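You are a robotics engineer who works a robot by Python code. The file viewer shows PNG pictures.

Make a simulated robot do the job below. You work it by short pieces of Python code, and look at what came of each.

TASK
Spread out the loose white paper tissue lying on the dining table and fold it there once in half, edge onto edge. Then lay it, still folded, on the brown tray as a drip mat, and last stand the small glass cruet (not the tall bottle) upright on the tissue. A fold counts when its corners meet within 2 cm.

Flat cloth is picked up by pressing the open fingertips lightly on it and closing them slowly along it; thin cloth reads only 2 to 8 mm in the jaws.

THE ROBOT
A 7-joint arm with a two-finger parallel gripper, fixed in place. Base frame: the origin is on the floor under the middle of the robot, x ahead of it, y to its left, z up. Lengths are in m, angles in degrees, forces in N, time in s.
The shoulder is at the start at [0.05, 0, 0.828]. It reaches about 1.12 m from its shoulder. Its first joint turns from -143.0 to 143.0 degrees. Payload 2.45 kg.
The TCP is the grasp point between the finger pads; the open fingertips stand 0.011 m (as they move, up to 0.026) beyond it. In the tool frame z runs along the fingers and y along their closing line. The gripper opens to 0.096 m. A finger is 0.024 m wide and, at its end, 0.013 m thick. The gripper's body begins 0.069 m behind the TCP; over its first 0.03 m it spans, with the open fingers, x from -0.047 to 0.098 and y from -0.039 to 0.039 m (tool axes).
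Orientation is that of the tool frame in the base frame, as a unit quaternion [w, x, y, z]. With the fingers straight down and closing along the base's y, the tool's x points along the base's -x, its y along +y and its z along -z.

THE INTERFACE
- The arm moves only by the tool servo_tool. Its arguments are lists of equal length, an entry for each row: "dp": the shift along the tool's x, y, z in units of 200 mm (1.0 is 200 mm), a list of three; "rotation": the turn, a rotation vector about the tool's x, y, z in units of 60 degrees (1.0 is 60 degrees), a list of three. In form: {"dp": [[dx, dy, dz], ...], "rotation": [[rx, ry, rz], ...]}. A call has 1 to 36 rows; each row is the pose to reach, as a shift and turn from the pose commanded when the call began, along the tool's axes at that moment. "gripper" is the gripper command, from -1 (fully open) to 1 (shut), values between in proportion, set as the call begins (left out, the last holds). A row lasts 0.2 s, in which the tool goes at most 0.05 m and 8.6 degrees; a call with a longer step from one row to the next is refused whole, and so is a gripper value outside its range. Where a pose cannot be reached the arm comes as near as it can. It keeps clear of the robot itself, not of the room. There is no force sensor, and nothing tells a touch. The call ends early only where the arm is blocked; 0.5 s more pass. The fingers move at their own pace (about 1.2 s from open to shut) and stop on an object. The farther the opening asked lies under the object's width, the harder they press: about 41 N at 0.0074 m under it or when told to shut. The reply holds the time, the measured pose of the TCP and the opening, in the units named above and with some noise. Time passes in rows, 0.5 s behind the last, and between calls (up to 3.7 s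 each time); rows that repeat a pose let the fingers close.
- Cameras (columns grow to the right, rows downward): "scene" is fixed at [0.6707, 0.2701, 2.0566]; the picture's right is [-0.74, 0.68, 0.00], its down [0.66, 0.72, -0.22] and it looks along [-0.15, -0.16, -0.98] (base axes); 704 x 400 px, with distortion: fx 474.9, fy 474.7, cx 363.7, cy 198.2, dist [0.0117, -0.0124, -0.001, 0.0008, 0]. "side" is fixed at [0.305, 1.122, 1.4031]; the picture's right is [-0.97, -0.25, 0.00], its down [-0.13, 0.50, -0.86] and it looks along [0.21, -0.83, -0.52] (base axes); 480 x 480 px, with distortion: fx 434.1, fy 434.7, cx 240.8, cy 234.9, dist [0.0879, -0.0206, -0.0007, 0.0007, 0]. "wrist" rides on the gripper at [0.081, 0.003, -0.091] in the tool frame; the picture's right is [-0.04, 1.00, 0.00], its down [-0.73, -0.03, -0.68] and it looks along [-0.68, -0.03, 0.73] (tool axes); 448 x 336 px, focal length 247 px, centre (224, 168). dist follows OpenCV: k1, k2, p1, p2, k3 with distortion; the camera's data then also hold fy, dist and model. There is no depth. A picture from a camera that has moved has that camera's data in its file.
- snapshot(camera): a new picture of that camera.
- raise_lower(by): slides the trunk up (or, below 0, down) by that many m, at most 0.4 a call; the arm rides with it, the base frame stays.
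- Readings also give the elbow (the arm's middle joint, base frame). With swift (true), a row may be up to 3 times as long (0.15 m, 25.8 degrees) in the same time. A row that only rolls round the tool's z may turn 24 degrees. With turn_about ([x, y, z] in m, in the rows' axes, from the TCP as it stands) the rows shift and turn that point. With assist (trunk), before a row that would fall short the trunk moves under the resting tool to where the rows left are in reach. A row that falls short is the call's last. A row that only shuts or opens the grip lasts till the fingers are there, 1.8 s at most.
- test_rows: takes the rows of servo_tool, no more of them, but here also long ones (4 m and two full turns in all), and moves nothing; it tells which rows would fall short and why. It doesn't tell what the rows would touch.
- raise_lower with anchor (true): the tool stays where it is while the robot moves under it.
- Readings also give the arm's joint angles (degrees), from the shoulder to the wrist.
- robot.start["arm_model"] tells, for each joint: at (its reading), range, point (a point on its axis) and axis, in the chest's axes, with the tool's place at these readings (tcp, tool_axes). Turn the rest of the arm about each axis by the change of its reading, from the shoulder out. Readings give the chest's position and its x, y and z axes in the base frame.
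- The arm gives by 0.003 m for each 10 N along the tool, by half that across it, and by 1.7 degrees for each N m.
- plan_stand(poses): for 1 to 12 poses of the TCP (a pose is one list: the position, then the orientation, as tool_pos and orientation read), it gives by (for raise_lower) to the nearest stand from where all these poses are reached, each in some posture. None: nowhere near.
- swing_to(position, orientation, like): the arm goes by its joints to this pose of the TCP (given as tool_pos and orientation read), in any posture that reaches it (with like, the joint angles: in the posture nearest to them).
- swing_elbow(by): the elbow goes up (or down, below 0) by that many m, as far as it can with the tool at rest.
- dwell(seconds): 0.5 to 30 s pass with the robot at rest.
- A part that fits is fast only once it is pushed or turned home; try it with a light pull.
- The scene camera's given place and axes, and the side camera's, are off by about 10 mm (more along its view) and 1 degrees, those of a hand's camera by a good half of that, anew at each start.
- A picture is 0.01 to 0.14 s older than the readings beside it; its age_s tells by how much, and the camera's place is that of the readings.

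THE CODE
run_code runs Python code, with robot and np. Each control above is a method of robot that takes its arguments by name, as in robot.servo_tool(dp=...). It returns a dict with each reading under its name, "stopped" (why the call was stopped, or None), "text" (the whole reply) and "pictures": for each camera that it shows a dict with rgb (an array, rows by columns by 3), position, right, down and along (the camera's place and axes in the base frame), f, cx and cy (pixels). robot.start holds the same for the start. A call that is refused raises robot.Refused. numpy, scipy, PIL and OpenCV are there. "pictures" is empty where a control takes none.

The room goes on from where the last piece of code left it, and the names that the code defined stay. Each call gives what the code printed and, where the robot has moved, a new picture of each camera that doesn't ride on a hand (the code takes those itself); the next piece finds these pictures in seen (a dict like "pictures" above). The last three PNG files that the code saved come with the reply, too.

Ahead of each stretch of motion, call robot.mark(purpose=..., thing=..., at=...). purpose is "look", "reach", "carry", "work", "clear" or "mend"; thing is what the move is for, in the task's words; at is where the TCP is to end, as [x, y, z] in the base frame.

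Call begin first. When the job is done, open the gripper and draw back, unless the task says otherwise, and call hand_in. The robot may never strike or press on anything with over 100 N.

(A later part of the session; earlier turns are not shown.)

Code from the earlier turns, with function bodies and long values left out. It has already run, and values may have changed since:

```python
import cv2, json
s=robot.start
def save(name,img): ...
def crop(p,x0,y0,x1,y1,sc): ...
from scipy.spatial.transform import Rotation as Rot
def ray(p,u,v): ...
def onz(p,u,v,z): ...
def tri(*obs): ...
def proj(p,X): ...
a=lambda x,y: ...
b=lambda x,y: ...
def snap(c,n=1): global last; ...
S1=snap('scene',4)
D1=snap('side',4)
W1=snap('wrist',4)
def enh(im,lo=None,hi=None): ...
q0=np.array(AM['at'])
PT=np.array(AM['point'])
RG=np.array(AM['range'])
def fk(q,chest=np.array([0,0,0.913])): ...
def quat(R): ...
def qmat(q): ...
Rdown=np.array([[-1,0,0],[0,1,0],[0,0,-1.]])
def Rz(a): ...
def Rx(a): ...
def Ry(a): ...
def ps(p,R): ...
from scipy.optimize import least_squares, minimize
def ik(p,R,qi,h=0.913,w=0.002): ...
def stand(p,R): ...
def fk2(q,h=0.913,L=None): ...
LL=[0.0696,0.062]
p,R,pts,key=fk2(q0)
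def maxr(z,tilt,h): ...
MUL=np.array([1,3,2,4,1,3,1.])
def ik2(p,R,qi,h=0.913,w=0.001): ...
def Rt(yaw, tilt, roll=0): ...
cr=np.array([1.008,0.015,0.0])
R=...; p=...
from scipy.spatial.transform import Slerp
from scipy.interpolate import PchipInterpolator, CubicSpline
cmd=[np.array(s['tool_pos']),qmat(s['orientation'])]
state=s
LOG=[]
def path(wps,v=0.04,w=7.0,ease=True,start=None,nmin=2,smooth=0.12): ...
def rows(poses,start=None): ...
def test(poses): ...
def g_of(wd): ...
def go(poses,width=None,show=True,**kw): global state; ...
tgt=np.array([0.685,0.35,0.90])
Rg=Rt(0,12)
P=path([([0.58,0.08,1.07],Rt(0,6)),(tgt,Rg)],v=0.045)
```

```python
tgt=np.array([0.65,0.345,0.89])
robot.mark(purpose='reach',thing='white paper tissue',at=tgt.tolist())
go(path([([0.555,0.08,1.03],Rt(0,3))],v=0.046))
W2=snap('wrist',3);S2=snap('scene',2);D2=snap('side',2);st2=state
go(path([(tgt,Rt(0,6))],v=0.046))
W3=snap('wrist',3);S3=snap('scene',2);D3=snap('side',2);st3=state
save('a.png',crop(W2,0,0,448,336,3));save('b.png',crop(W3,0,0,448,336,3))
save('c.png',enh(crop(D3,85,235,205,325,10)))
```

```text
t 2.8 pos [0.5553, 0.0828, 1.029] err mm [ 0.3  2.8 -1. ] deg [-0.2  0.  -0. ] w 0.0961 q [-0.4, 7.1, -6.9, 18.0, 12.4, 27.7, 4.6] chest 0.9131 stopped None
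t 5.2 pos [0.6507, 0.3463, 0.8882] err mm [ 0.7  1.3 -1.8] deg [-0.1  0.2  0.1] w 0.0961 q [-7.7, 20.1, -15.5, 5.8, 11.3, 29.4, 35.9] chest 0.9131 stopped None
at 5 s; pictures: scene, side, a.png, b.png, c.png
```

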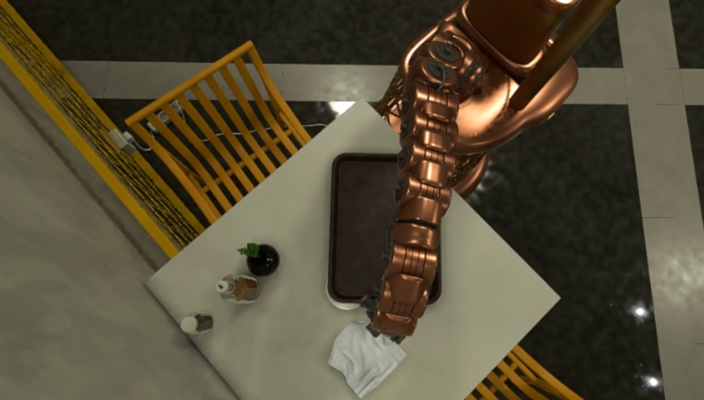

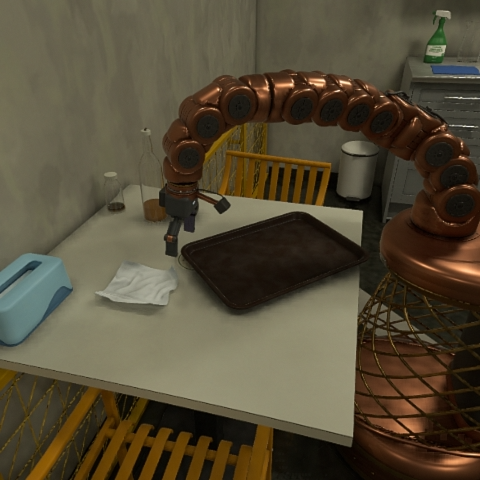

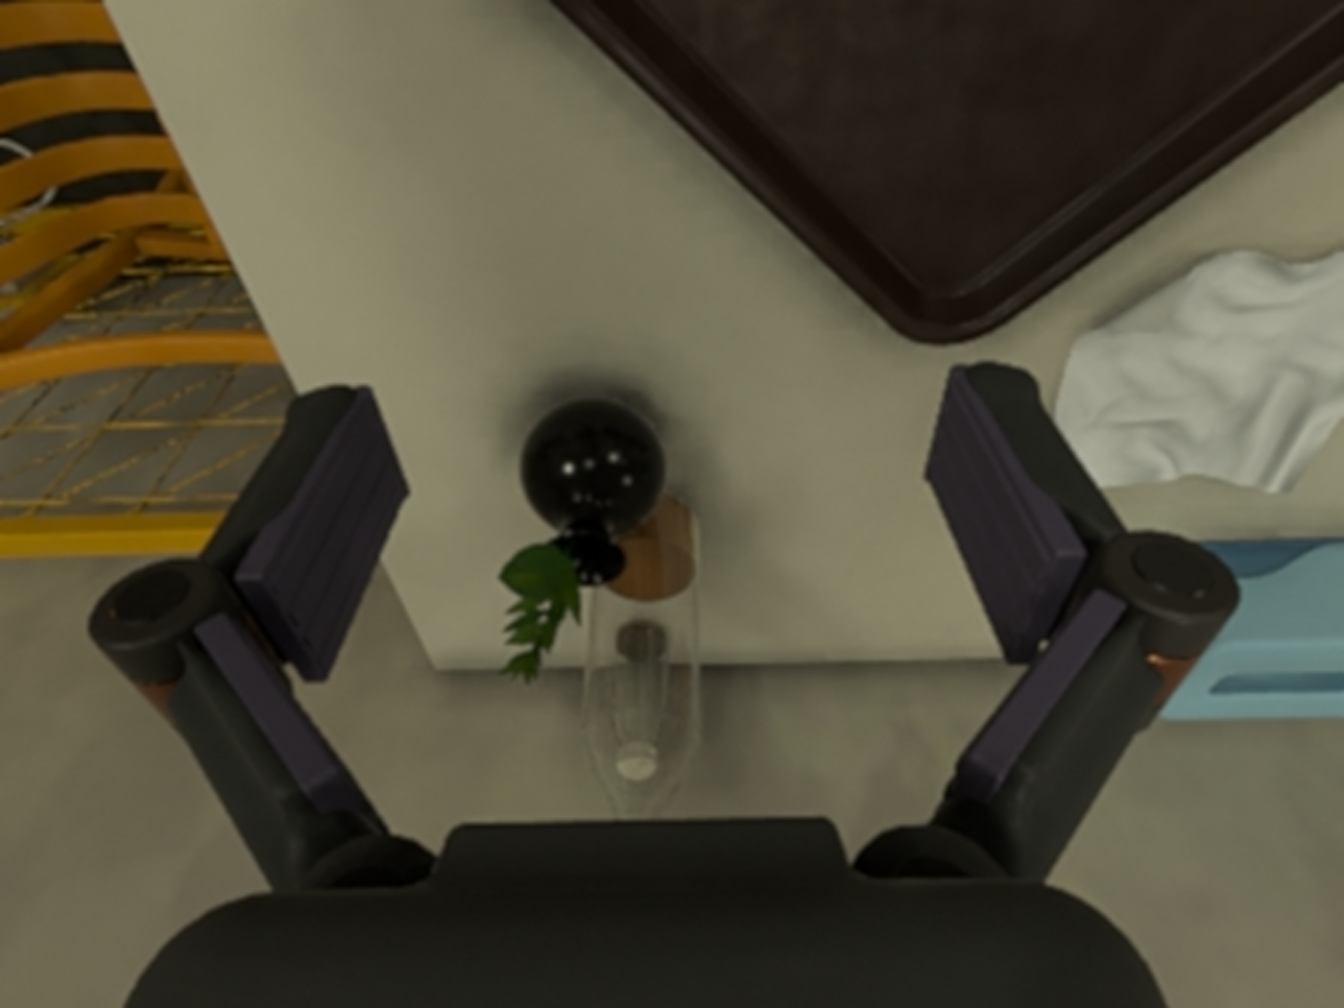

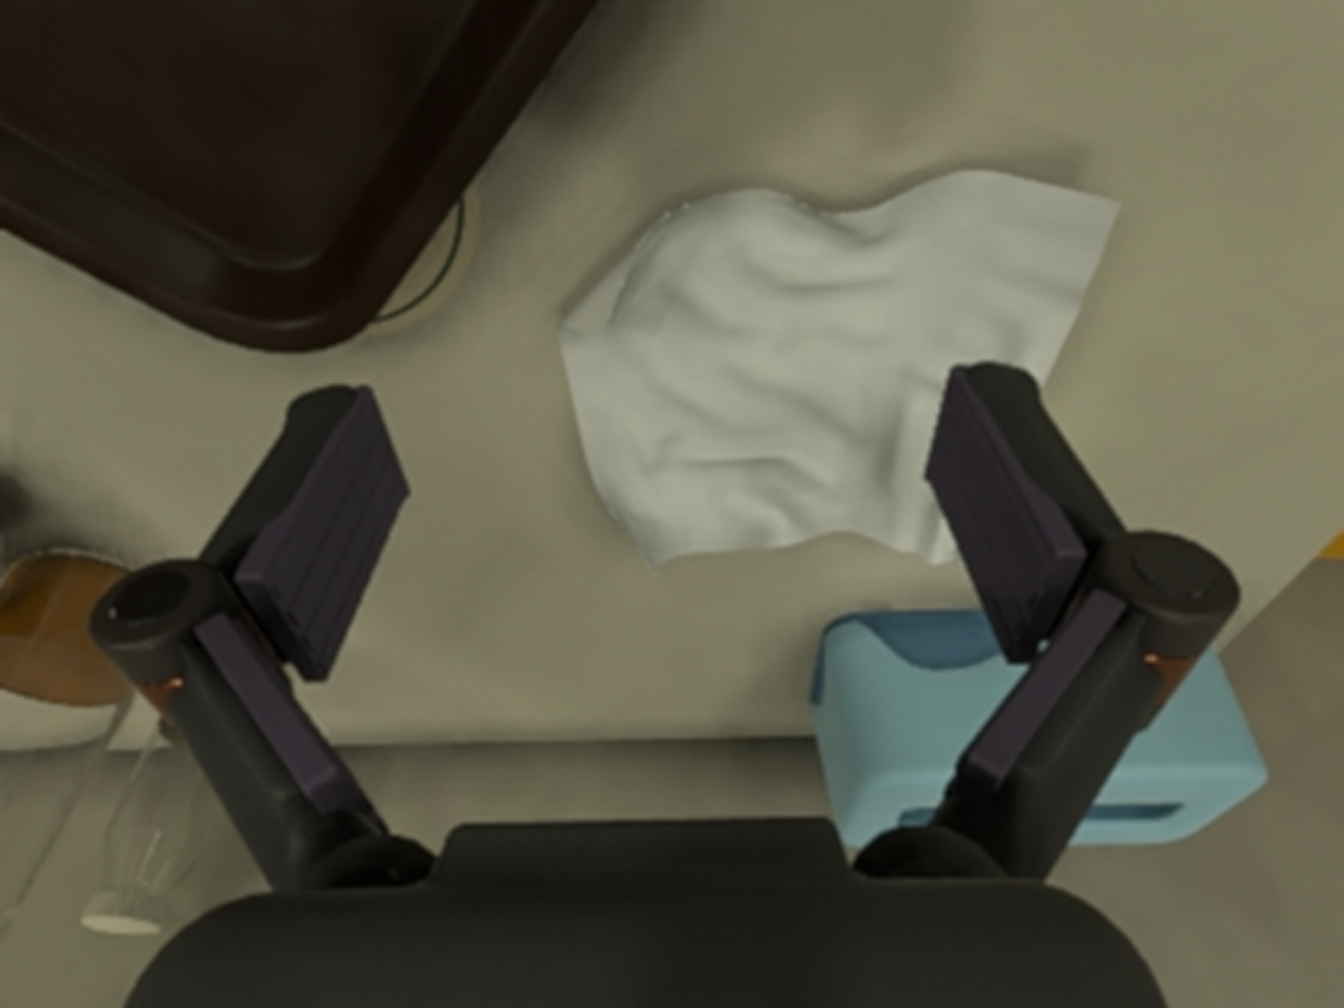

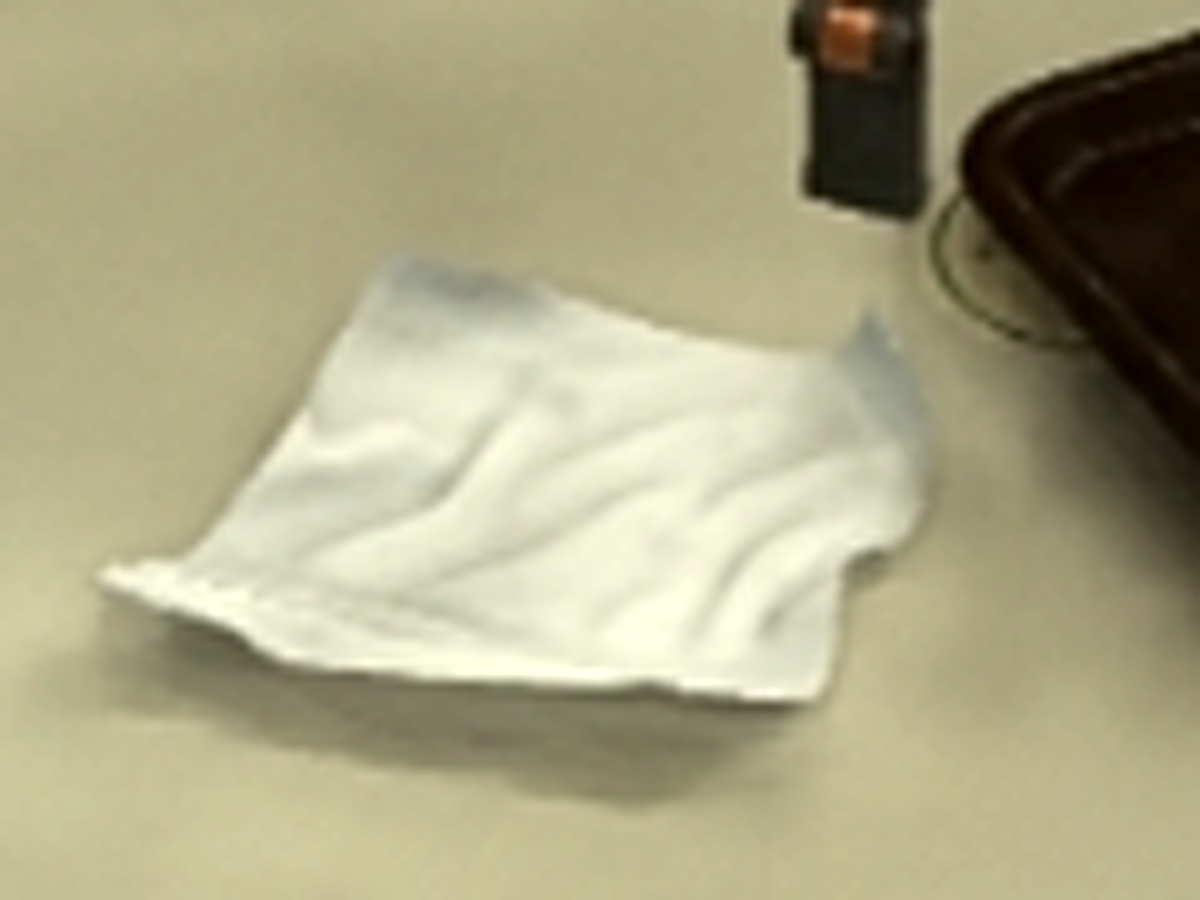

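```python
def grid(p,x0,y0,x1,y1,sc,step=10,e=True,pts=None):
    im=crop(p,x0,y0,x1,y1,sc)
    im=(enh(im) if e else im).copy()
    for x in range((x0+step-1)//step*step,x1,step):
        X=int((x-x0+.5)*sc);cv2.line(im,(X,0),(X,8),(255,0,0),1);cv2.putText(im,str(x),(X-12,20),0,0.38,(255,0,0),1)
        for y in range((y0+step-1)//step*step,y1,step):
            cv2.circle(im,(X,int((y-y0+.5)*sc)),1,(255,0,0),-1)
    for y in range((y0+step-1)//step*step,y1,step):
        Y=int((y-y0+.5)*sc);cv2.line(im,(0,Y),(8,Y),(255,0,0),1);cv2.putText(im,str(y),(10,Y+4),0,0.38,(255,0,0),1)
    if pts is not None:
        for u,v in pts: cv2.drawMarker(im,(int((u-x0+.5)*sc),int((v-y0+.5)*sc)),(0,120,255),cv2.MARKER_CROSS,12,1)
    return im
save('a.png',grid(W3,170,40,390,205,6))
save('b.png',grid(W2,130,110,260,280,6))
save('c.png',grid(S1,135,230,295,345,8))
```

```text
at 5 s; pictures: a.png, b.png, c.png
```

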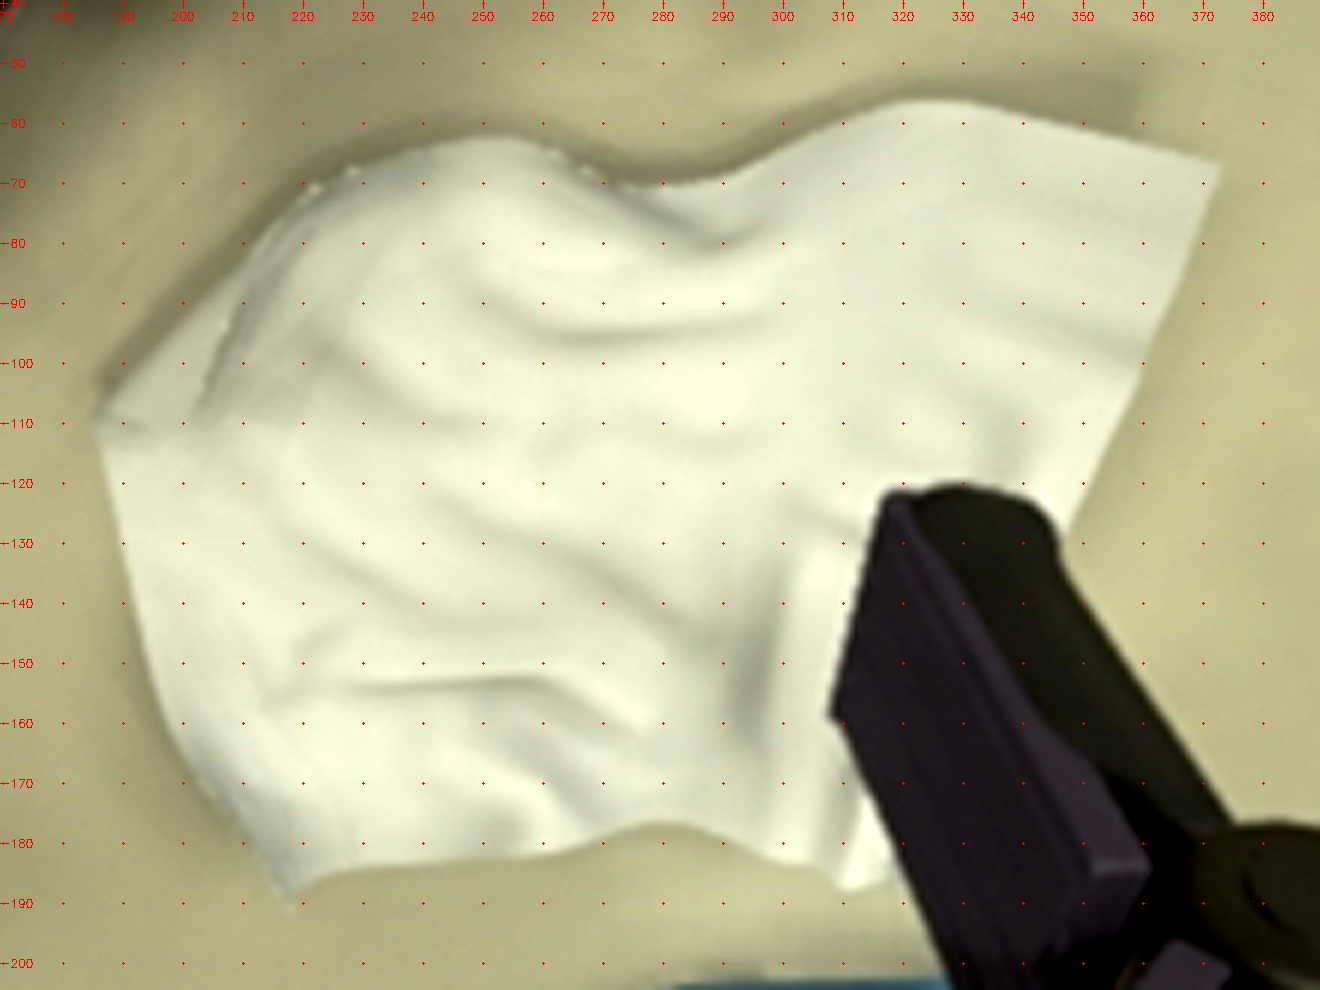

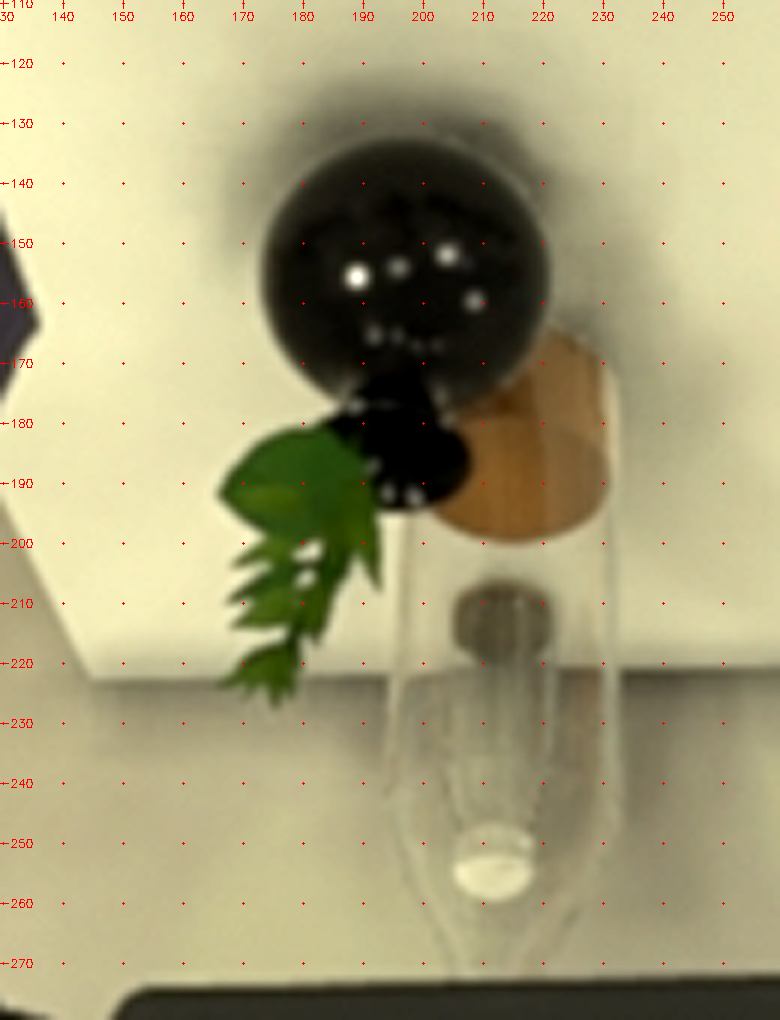

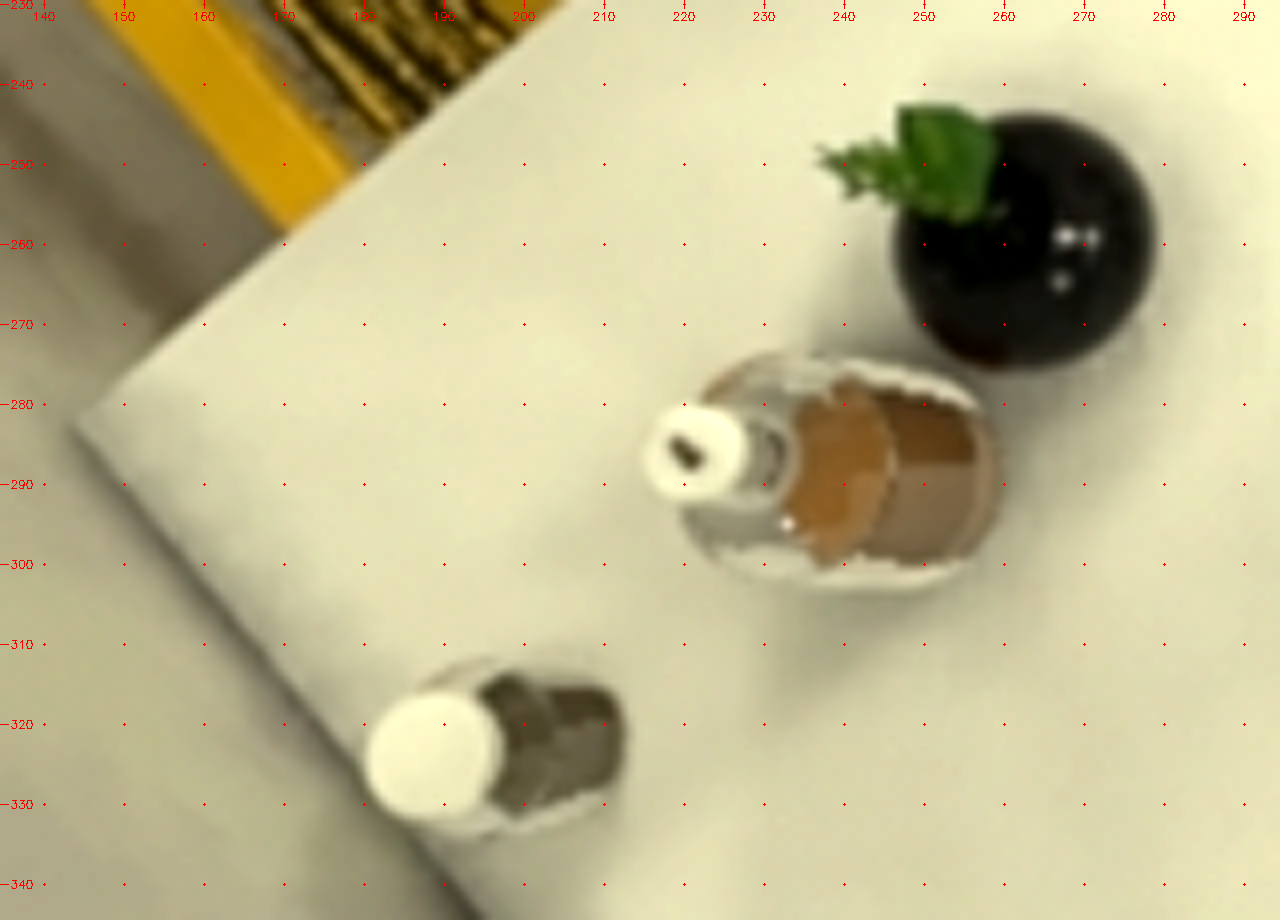

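```python
save('a.png',grid(D1,90,120,230,235,8))
save('b.png',grid(D3,135,130,255,270,7))
save('c.png',grid(W1,245,180,395,275,8))
```

```text
at 5 s; pictures: a.png, b.png, c.png
```

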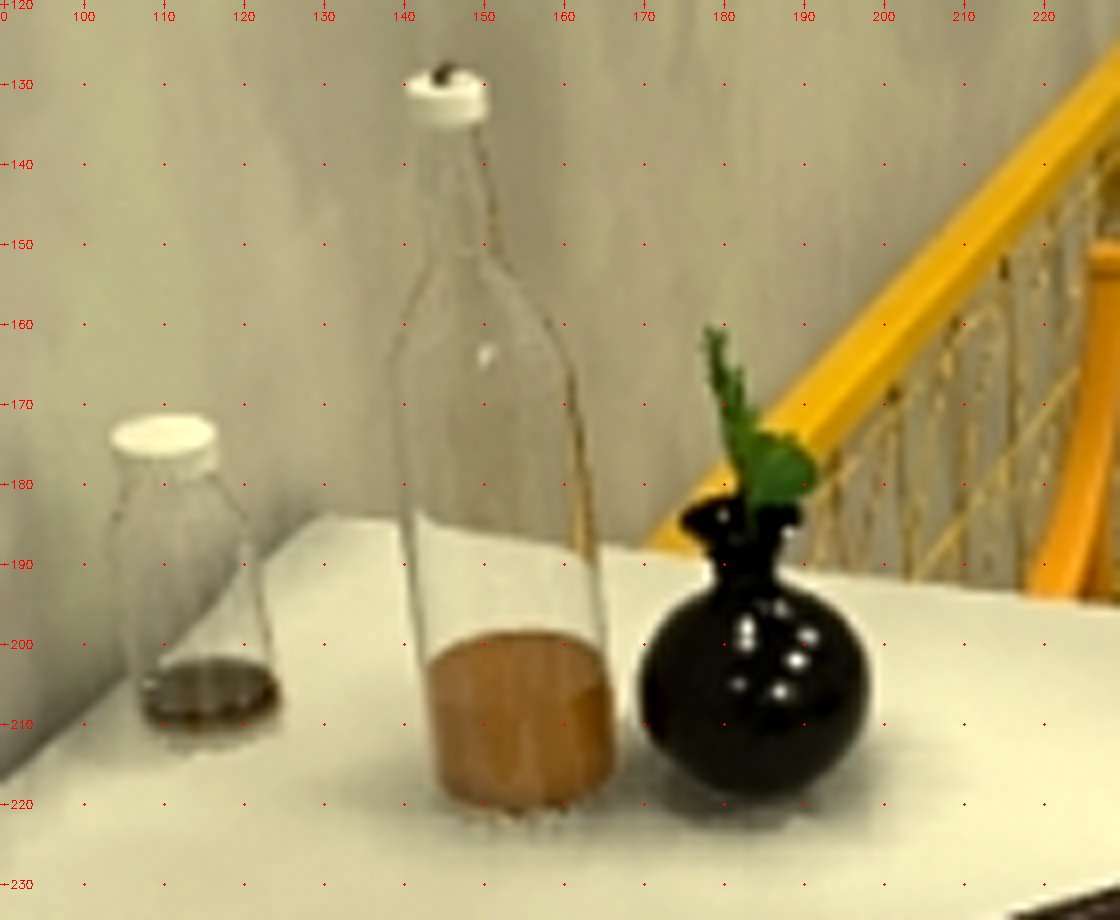

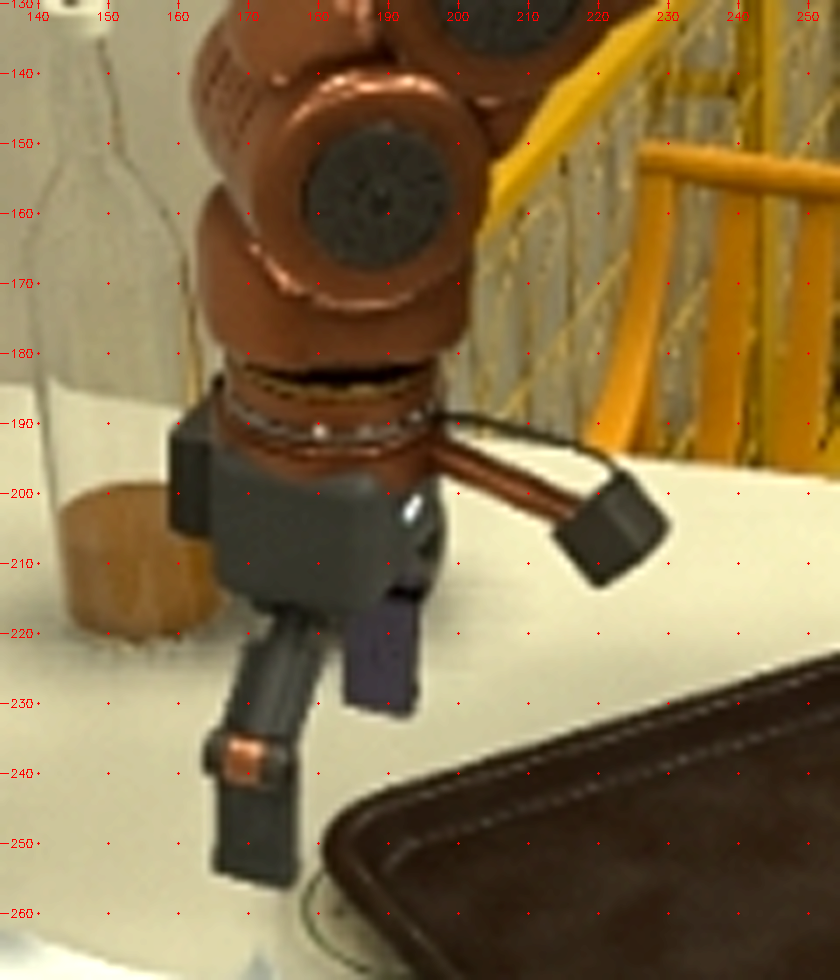

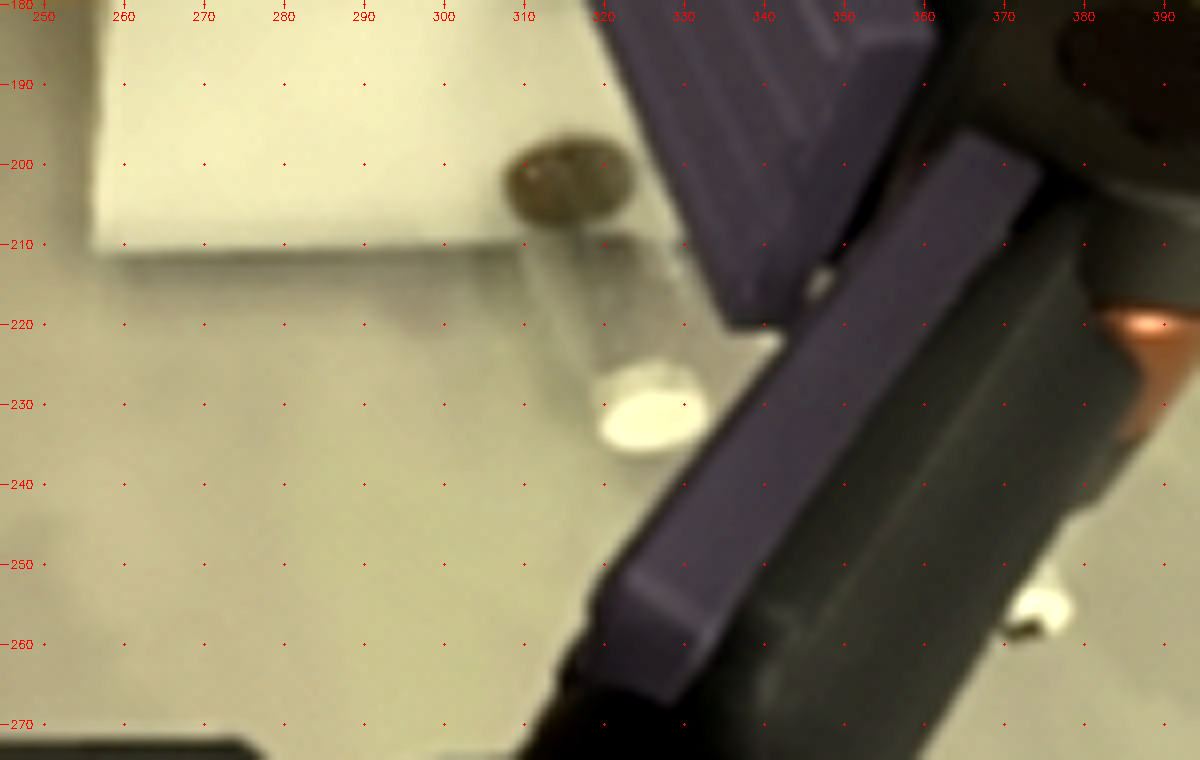

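```python
def discs(st,wd=0.05):
    q=st['joint angles'];h=st['chest position'][2]
    p,R,pts,key=fk2(q,h)
    R=Rz(-q[0]);out=[]
    R2=R@Ry(3*q[1])@Rx(2*q[2]);R3=R2@Ry(4*q[3])@Rz(q[4])
    for i in [0,1,2]: out.append((pts[i],R[:,1]))
    for i in [5,6,7,8]: out.append((pts[i],R2[:,1]))
    for i in [10,11,12]: out.append((pts[i],R3[:,1]))
    return out
def show_discs(P,st,*a_,**k):
    X=np.array([p+ax*0.05 for p,ax in discs(st)])
    return grid(P,*a_,pts=proj(P,X),**k)
save('a.png',show_discs(D3,st3,160,60,480,240,4))
save('b.png',show_discs(D2,st2,180,0,480,240,4))
print(proj(D3,np.array([p+ax*0.05 for p,ax in discs(st3)])))
print(proj(D2,np.array([p+ax*0.05 for p,ax in discs(st2)])))
```

```text
[[452.8695 200.8543]
 [449.2797 175.6968]
 [434.5597 153.7469]
 [377.5915 122.2864]
 [354.8672 115.6547]
 [328.6784 111.5924]
 [299.3266 110.4593]
 [237.7961 109.3065]
 [206.3007 129.4014]
 [187.5976 160.9865]]
[[450.0319 200.6614]
 [453.5954 174.1306]
 [453.2633 146.1135]
 [441.489   62.3882]
 [425.7479  35.0169]
 [399.0385  14.9379]
 [364.8102   5.621 ]
 [296.7618   4.6704]
 [266.6172  25.049 ]
 [249.2949  56.22  ]]
at 5 s; pictures: a.png, b.png
```

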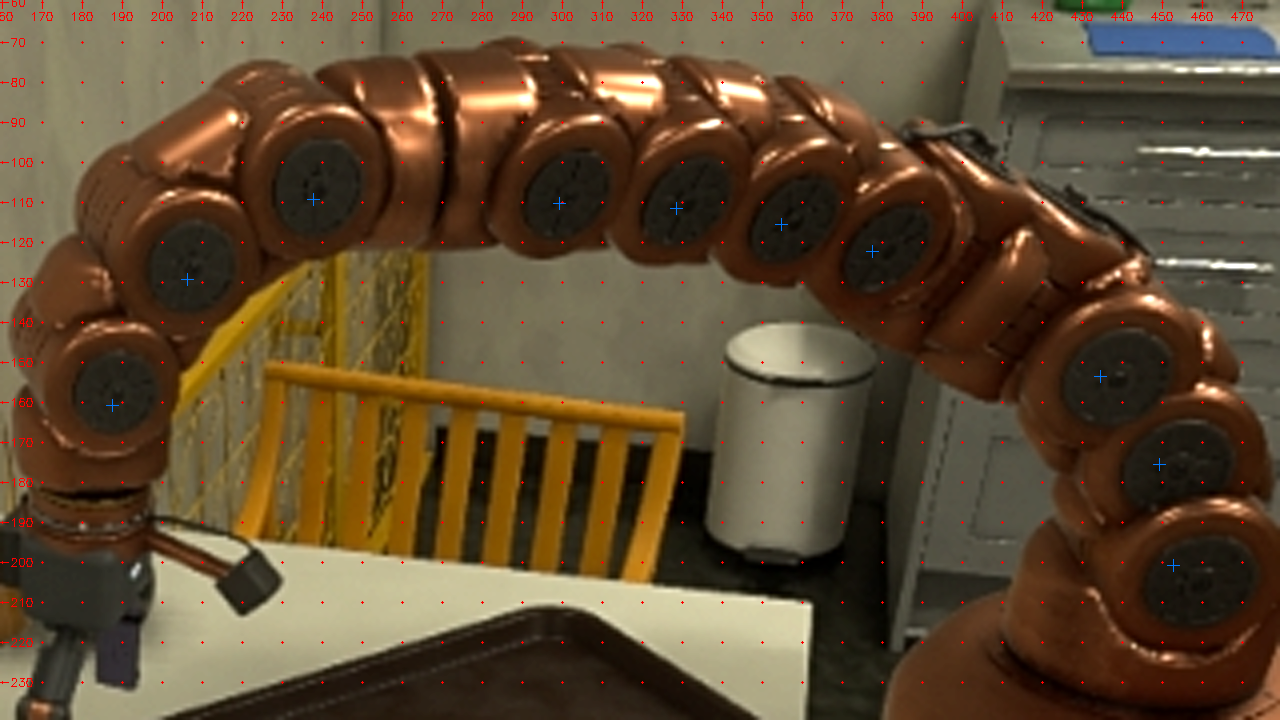

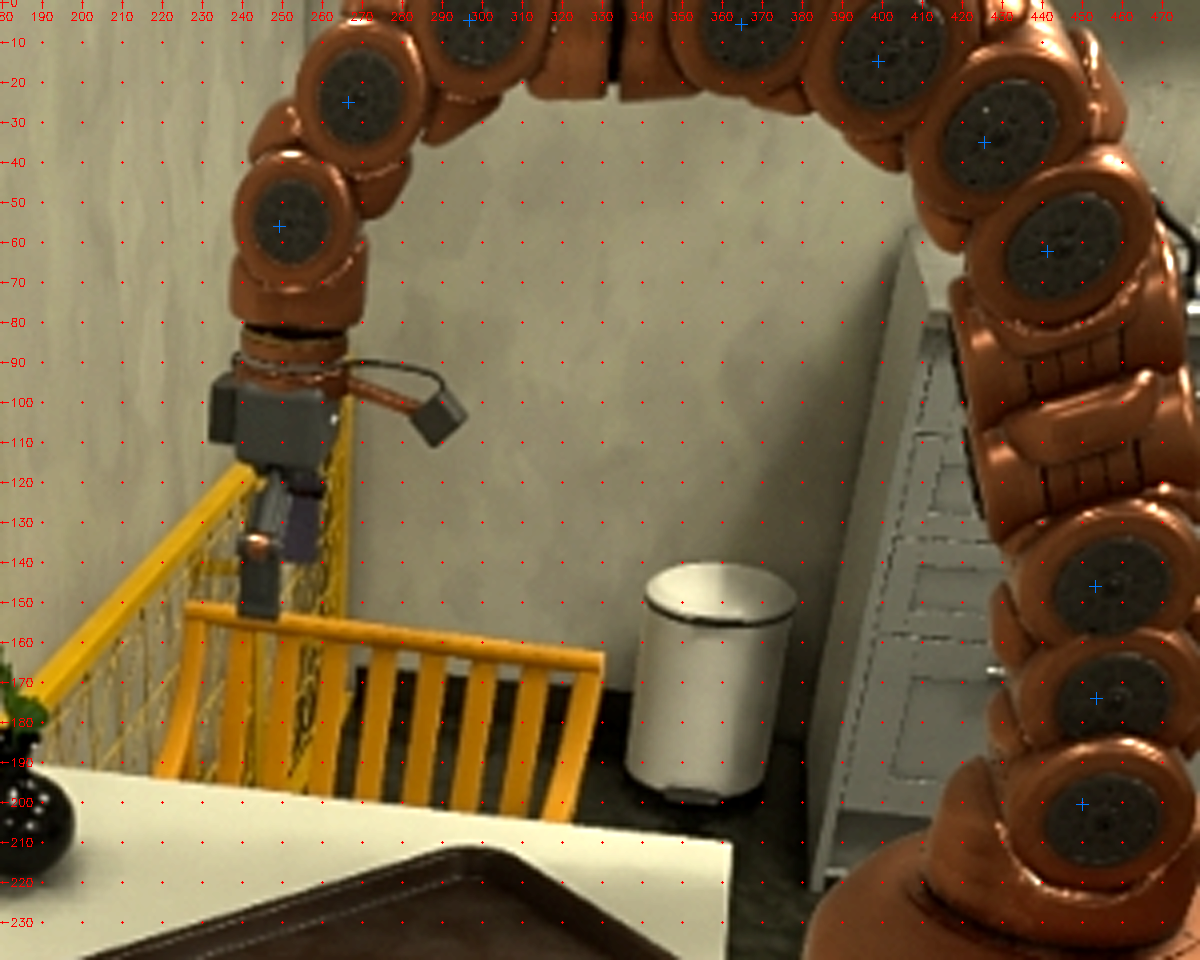

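```python
from scipy.ndimage import map_coordinates, gaussian_filter
def edge_pts(P,a0,a1,n=8,rad=4):
    g=gaussian_filter(P['rgb'].astype(float).mean(2),0.6);a0=np.array(a0,float);a1=np.array(a1,float)
    d=(a1-a0)/np.linalg.norm(a1-a0);nn=np.array([-d[1],d[0]]);out=[]
    ts=np.arange(-rad,rad+.01,0.1)
    for f in np.linspace(0,1,n):
        c=a0+(a1-a0)*f;prof=0
        for o in (-2,-1,0,1,2):
            xy=c+d*o+np.outer(ts,nn);prof=prof+map_coordinates(g,[xy[:,1],xy[:,0]],order=3,mode='nearest')
        gr=np.abs(np.gradient(prof));out.append(c+nn*ts[np.argmax(gr)])
    return np.array(out)
CAM={'S':S1,'D':D1,'W1':W1,'W2':W2,'W3':W3}
TOOL={'W1':s,'W2':st2,'W3':st3}
obs={ # name: {cam:(u,v)}
'A':{'S':(360.0,397.7),'D':(94.5,292.2)},
'B':{'S':(406.5,354.3),'D':(166.7,304.6),'W3':(373,66.6)},
'Dc':{'S':(327.3,361.5),'D':(123.7,259.7),'W3':(218,191.5)},
'cap':{'S':(188.3,324.0),'D':(110,174),'W1':(326,231.9),'W2':(211.6,255.6),'W3':(39.8,307.7)},
'btop':{'S':(221,286.2),'D':(145.2,130.2),'W1':(374.3,256.2)},
'vase':{'S':(262.6,259.7),'D':(183.9,205.3),'W2':(197,155.7)},
'liq':{'D':(154.3,203.3),'W2':(214.5,189)},
'plant':{'S':(237,248.5),'D':(178.3,160.3),'W2':(175.3,227)},
}
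tcorn=[('S',(1,-1),(143.8,283.0)),('W1',(1,-1),(256,211.2)),('W2',(1,-1),(144.8,222.7)),('D',(1,-1),(129.5,183.8)),('D',(-1,-1),(362.5,210.1))]
edges=[('S','y-',edge_pts(S1,(158,270.5),(350,108),10)),('S','x-',edge_pts(S1,(470,207),(552,290),6)),('S','y+',edge_pts(S1,(552,306),(520,342),4)),
('W1','y-',edge_pts(W1,(271,10),(257.5,195),10)),('W2','y-',edge_pts(W2,(38,8),(94,120),6)),('D','y-',edge_pts(D1,(205,192),(355,209.5),8)),('D','x-',edge_pts(D1,(359,290),(353.5,425),6)),('W3','y+',edge_pts(W3,(412,211),(443,183),4))]
dobs=[(st3,0,(458.9,204.5)),(st3,1,(454.2,176.8)),(st3,2,(438.8,153.7)),(st3,3,(381.3,121.3)),(st3,4,(358,113.8)),(st3,5,(331.3,109.3)),(st3,6,(301.3,107.7)),(st3,7,(239,106)),(st3,8,(207.4,126.3)),(st3,9,(188.6,157.6)),
(st2,0,(455.5,204.6)),(st2,1,(458.3,174)),(st2,2,(457.6,145.3)),(st2,3,(445.4,60.5)),(st2,4,(429.3,33.3)),(st2,5,(402.2,13)),(st2,8,(269.3,23.8)),(st2,9,(252.2,54.8))]
DG=[0,1,1,2,2,2,2,3,3,3]
dpre=[(discs(st)[i],DG[i],uv) for st,i,uv in dobs]
def adj(P,x):
    Q=dict(P);R=Rot.from_rotvec(x[3:]).as_matrix();Q['position']=P['position']+x[:3]
    for k in ('right','down','along'):Q[k]=R@P[k]
    return Q
def adjw(P,Rtool,x): return adj(P,np.r_[Rtool@x[:3],Rtool@x[3:]])
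names=list(obs)
def cams(x):
    C={'S':adj(S1,x[0:6]),'D':adj(D1,x[6:12])}
    for k in TOOL:C[k]=adjw(CAM[k],qmat(TOOL[k]['orientation']),x[12:18])
    return C
padobs=[((1,-1),(123.3,129)),((-1,-1),(136,163.5)),((1,1),(316.8,121.5)),((-1,1),(307.7,158.7))]
def res(x,verbose=False):
    C=cams(x);zt,cx,cy,yw,hx,hy=x[18:24];r=[]
    r+=list(x[0:3]/0.012)+list(x[3:6]/0.012)+list(x[6:9]/0.012)+list(x[9:12]/0.012)+list(x[12:15]/0.004)+list(x[15:18]/0.007)
    RT=Rz(np.degrees(yw));c=np.array([cx,cy,zt])
    for k,sg,uv in tcorn:
        e=proj(C[k],c+RT@[sg[0]*hx,sg[1]*hy,0])[0]-uv;r+=list(e/0.8)
        if verbose:print('tc',k,e)
    for k,nm,pp in edges:
        ax=0 if nm[0]=='x' else 1;sg=1 if nm[1]=='+' else -1
        e=np.array([(RT.T@(onz(C[k],u,v,zt)-c))[ax]-sg*(hx,hy)[ax] for u,v in pp]);r+=list(e/0.003)
        if verbose:print('edge',k,nm,(e*1000).round(1))
    for (p,ax),g,uv in dpre:
        e=proj(C['D'],p+ax*x[24+g])[0]-uv;r+=list(e/0.6)
        if verbose:print('disc',e,end=' ')
    Rt_=qmat(st3['orientation']);pt=np.array(st3['tool_pos'])
    for sg,uv in padobs:
        e=proj(C['W3'],pt+Rt_@[sg[0]*x[28],sg[1]*0.048,x[29]])[0]-uv;r+=list(e/1.5)
        if verbose:print('pad',e)
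    for sg,uv in [(-1,(183.8,229.8)),(1,(193.8,231.7))]:
        e=proj(C['D'],pt+Rt_@[sg*x[28],-0.048,x[29]])[0]-uv;r+=list(e/0.7)
        if verbose:print('padD',e)
    r+=[(x[28]-0.0115)/0.001,(x[29]-0.011)/0.001]
    for i,n in enumerate(names):
        for k,uv in obs[n].items():
            e=proj(C[k],x[30+3*i:33+3*i])[0]-uv;r+=list(e/0.6)
            if verbose:print(n,k,e)
    return np.array(r)
x0=np.r_[np.zeros(18),0.745,0.66,0.22,0,0.4,0.4,[0.055]*4,0.0115,0.011,np.concatenate([tri(*[(CAM[k],*uv) for k,uv in obs[n].items()])[0] for n in names])]
sol=least_squares(res,x0,loss='soft_l1',x_scale=0.01);X=sol.x
res(X,True)
cov=np.linalg.inv(sol.jac.T@sol.jac);sd=np.sqrt(np.diag(cov))
print(X[:6],X[6:12],X[12:18]);print('table',X[18:24],sd[18:24],X[24:30])
for i,n in enumerate(names):print(n,X[30+3*i:33+3*i],sd[30+3*i:33+3*i])
```

```text
tc S [-0.4486 -0.381 ]
tc W1 [-0.3384 -0.3493]
tc W2 [-0.0012 -0.0211]
tc D [-0.1161  0.0594]
tc D [-0.1688 -0.0887]
edge S y- [-0.9 -0.8 -0.6 -0.8 -0.6 -0.2  0.  -0.  -0.4  1.1]
edge S x- [-0.3  0.1  0.2  0.6  0.7  1.3]
edge S y+ [-0.6 -0.8 -0.6 -0.6]
edge W1 y- [-0.2 -0.3  0.1 -0.7  0.  -0.4 -2.4  0.3 -0.8  0.5]
edge W2 y- [ 0.4  0.4  0.3  0.3  0.3 -0.1]
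edge D y- [-1.4  0.7 -0.2 -0.9  1.4 -0.4  0.7  1.2]
edge D x- [-0.3 -0.3 -0.7 -0.1  0.3 -0.6]
edge W3 y+ [0.5 0.5 0.8 0.8]
disc [0.848  0.0214] disc [-0.2238 -0.8995] disc [0.2355 0.0031] disc [-0.7124 -0.5949] disc [-0.2865  0.182 ] disc [0.0863 0.5454] disc [0.6196 0.9543] disc [-0.1019  0.2712] disc [ 0.2169 -0.0732] disc [0.4838 0.0734] disc [-0.11   -0.3819] disc [-0.3826  0.2928] disc [-0.0206  0.6545] disc [-0.304  -0.0484] disc [-0.075  -0.3394] disc [ 0.1429 -0.1278] disc [ 0.6902 -0.58  ] disc [ 0.543  -0.4787] pad [ 0.3685 -0.4744]
pad [0.6533 0.0762]
pad [-0.2019  0.9294]
pad [-0.4028  0.0238]
padD [-0.4245  0.0136]
padD [-1.0018  0.2487]
A S [-0.0792  0.2764]
A D [0.253  0.0016]
B S [-0.45   -0.1126]
B D [-6.0796 -0.3524]
B W3 [ 0.0723 -0.2746]
Dc S [ 0.2633 -2.2122]
Dc D [-0.6811  0.4257]
Dc W3 [-0.0647  0.1951]
cap S [-0.8039 -0.1997]
cap D [ 0.262  -0.0474]
cap W1 [ 0.3236 -0.2244]
cap W2 [0.303  0.2474]
cap W3 [ 0.0129 -0.1898]
btop S [0.0831 0.062 ]
btop D [0.1315 0.1412]
btop W1 [-0.0792  0.1957]
vase S [-0.3419 -0.0987]
vase D [0.4364 0.162 ]
vase W2 [0.2308 0.1014]
liq D [0.1613 0.2316]
liq W2 [-0.015   0.1886]
plant S [1.2841 3.2321]
plant D [-0.1257  0.1024]
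plant W2 [-1.066   0.1059]
[-0.0014  0.0167  0.0147  0.0092  0.0125 -0.003 ] [-0.0027  0.0018 -0.0048 -0.0018 -0.0035  0.0078] [-0.0021  0.0002 -0.0039 -0.0027 -0.0018 -0.0051]
table [0.7575 0.6478 0.25   0.0029 0.4016 0.4004] [0.0019 0.0016 0.0016 0.0033 0.0016 0.0012] [0.0745 0.0575 0.0492 0.042  0.0118 0.0106]
A [0.8167 0.4608 0.7873] [0.002  0.002  0.0025]
B [0.6577 0.4641 0.7881] [0.0012 0.0011 0.0018]
Dc [0.814  0.3356 0.7913] [0.0022 0.0011 0.002 ]
cap [0.9971 0.0415 0.879 ] [0.0017 0.0023 0.0019]
btop [0.8548 0.0596 1.0293] [0.0015 0.0022 0.0017]
vase [0.772  0.0285 0.7961] [0.0019 0.0017 0.0024]
liq [0.8572 0.0542 0.8042] [0.0025 0.0019 0.0026]
plant [0.7913 0.002  0.9282] [0.0025 0.0029 0.0021]
at 5 s; pictures: none, as the robot has not moved
```

```python
C=cams(X);ZT=0.7575
def fixS(P):return adj(P,X[0:6])
def fixD(P):return adj(P,X[6:12])
def fixW(P,st=None):return adjw(P,qmat((st or state)['orientation']),X[12:18])
print('C',tri((C['D'],171.5,264.7),(C['W3'],203,108.5),(C['S'],361.5,321.8)))
print('C',tri((C['D'],171.5,264.7),(C['W3'],203,108.5)))
save('a.png',grid(W2,330,70,448,180,9))
save('b.png',grid(S1,320,310,415,400,11))
save('c.png',grid(D1,88,250,188,320,12))
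```

```text
C (array([0.6879, 0.3279, 0.794 ]), [0.001096799587998166, 0.001301628912117163, 0.0018050692709664703])
C (array([0.6879, 0.3293, 0.7946]), [0.0006296527436873932, 0.0006296527436874578])
at 5 s; pictures: a.png, b.png, c.png
```

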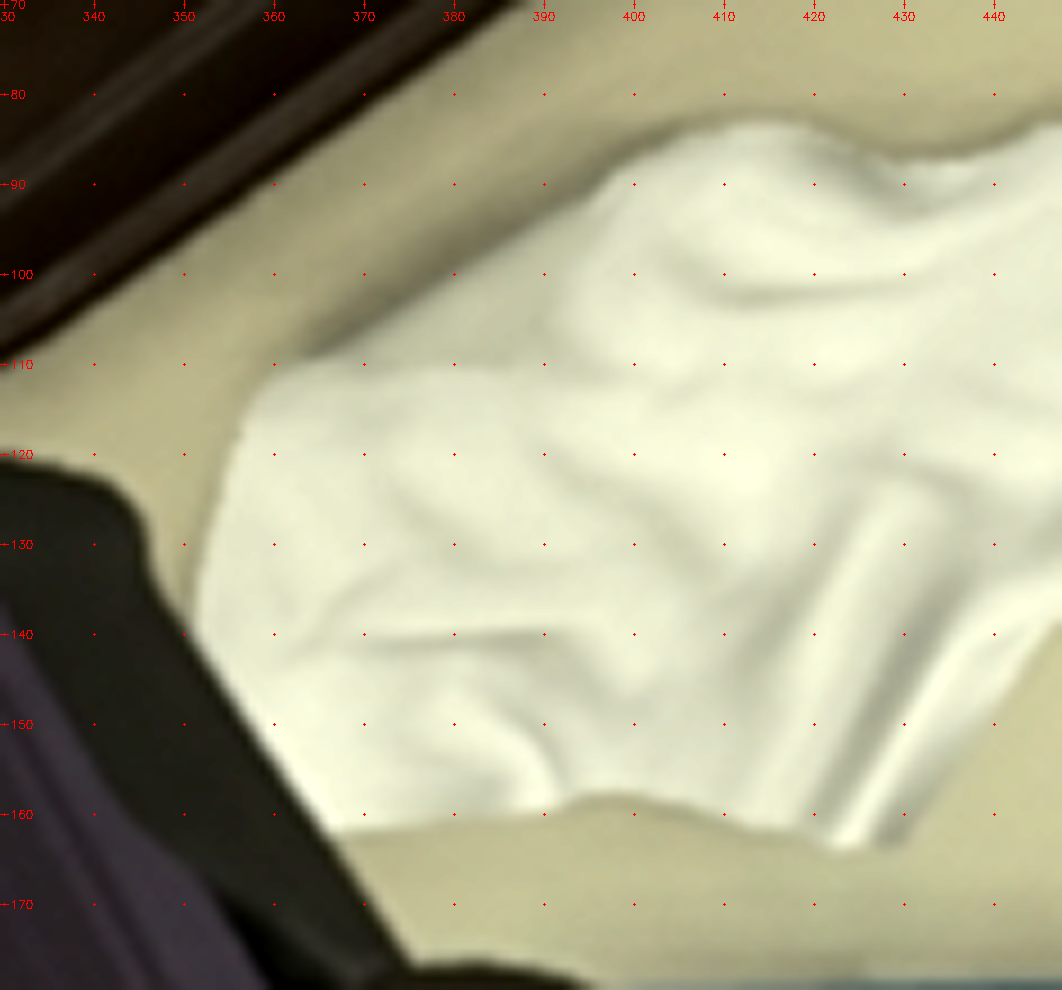

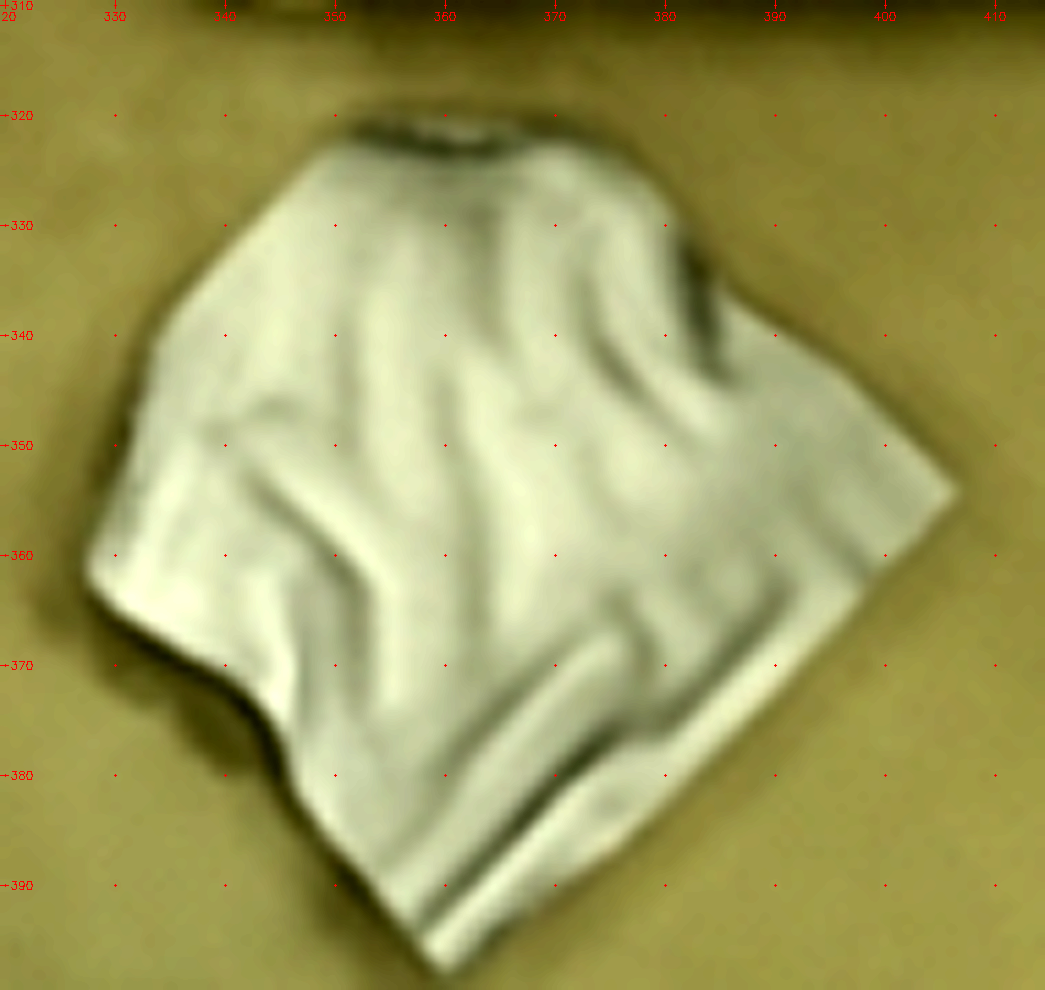

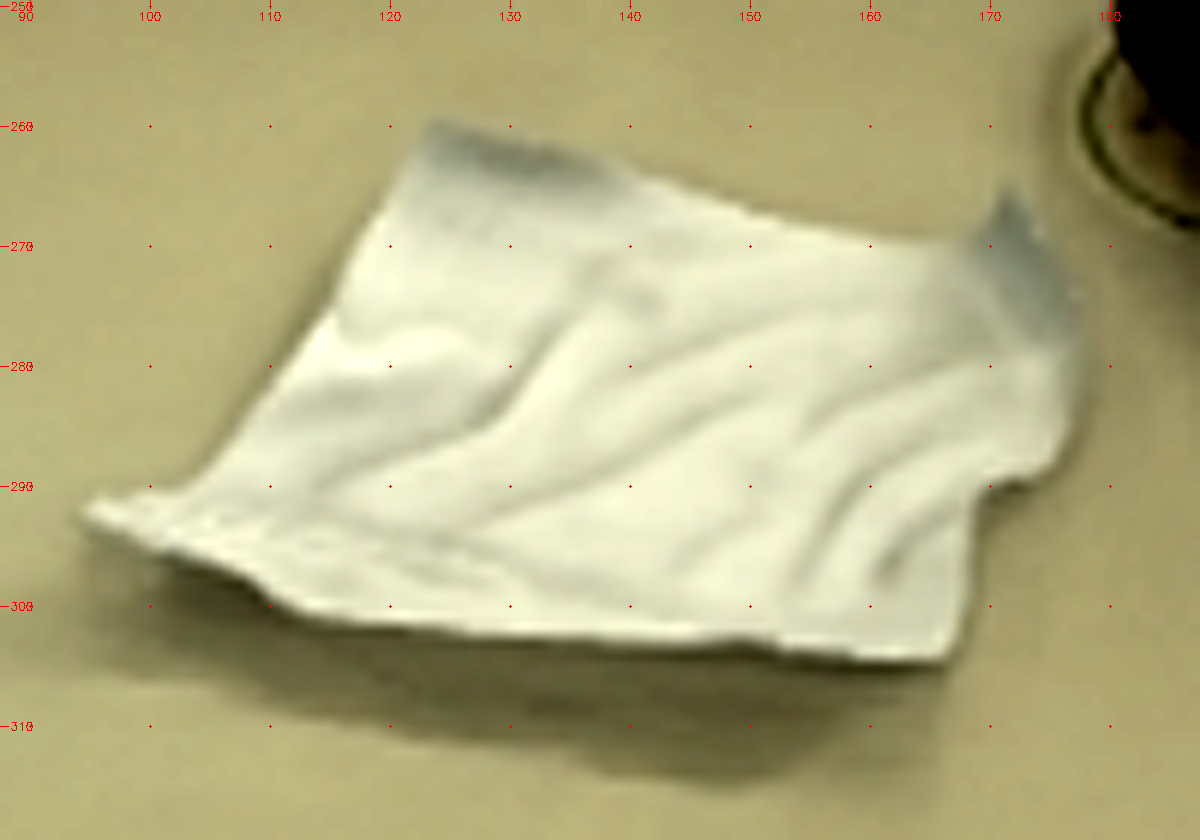

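```python
def ext(w,Lk=0.055): return 0.026-Lk*(1-np.sqrt(1-((w/2-0.0102)/Lk)**2))
def tcp_for(tip,R,w):
    """TCP such that the middle of the fingertips is over tip[:2] and their lowest corner is at tip[2]"""
    p=np.array(tip,float)-R[:,2]*ext(w)
    p[2]+=0.012*abs(R[2,0])+(w/2+0.006)*abs(R[2,1])
    return p
R1=Rt(0,10)
p1=tcp_for([0.70,0.383,ZT+0.018],R1,0.004)
P=path([(p1+[-0.008,-0.005,0.035],R1),(p1,R1)],v=0.025)
print(len(P),test(P+[(p1-[0,0,0.032],R1)]))
robot.mark(purpose='reach',thing='white paper tissue',at=p1.tolist())
go(P,width=0.004)
W4=fixW(snap('wrist',3));D4=fixD(snap('side',3));st4=state
save('a.png',grid(W4,0,0,448,336,3,step=20))
save('b.png',grid(D4,80,220,220,330,9))
```

```text
7 every row is in reach
t 7.0 pos [0.6956, 0.3836, 0.8028] err mm [0.  0.6 0.2] deg [-0.2  0.2 -0.1] w 0.0045 q [-10.7, 26.5, -14.9, 0.9, -1.2, 29.5, 40.4] chest 0.9131 stopped None
at 7 s; pictures: scene, side, a.png, b.png
```

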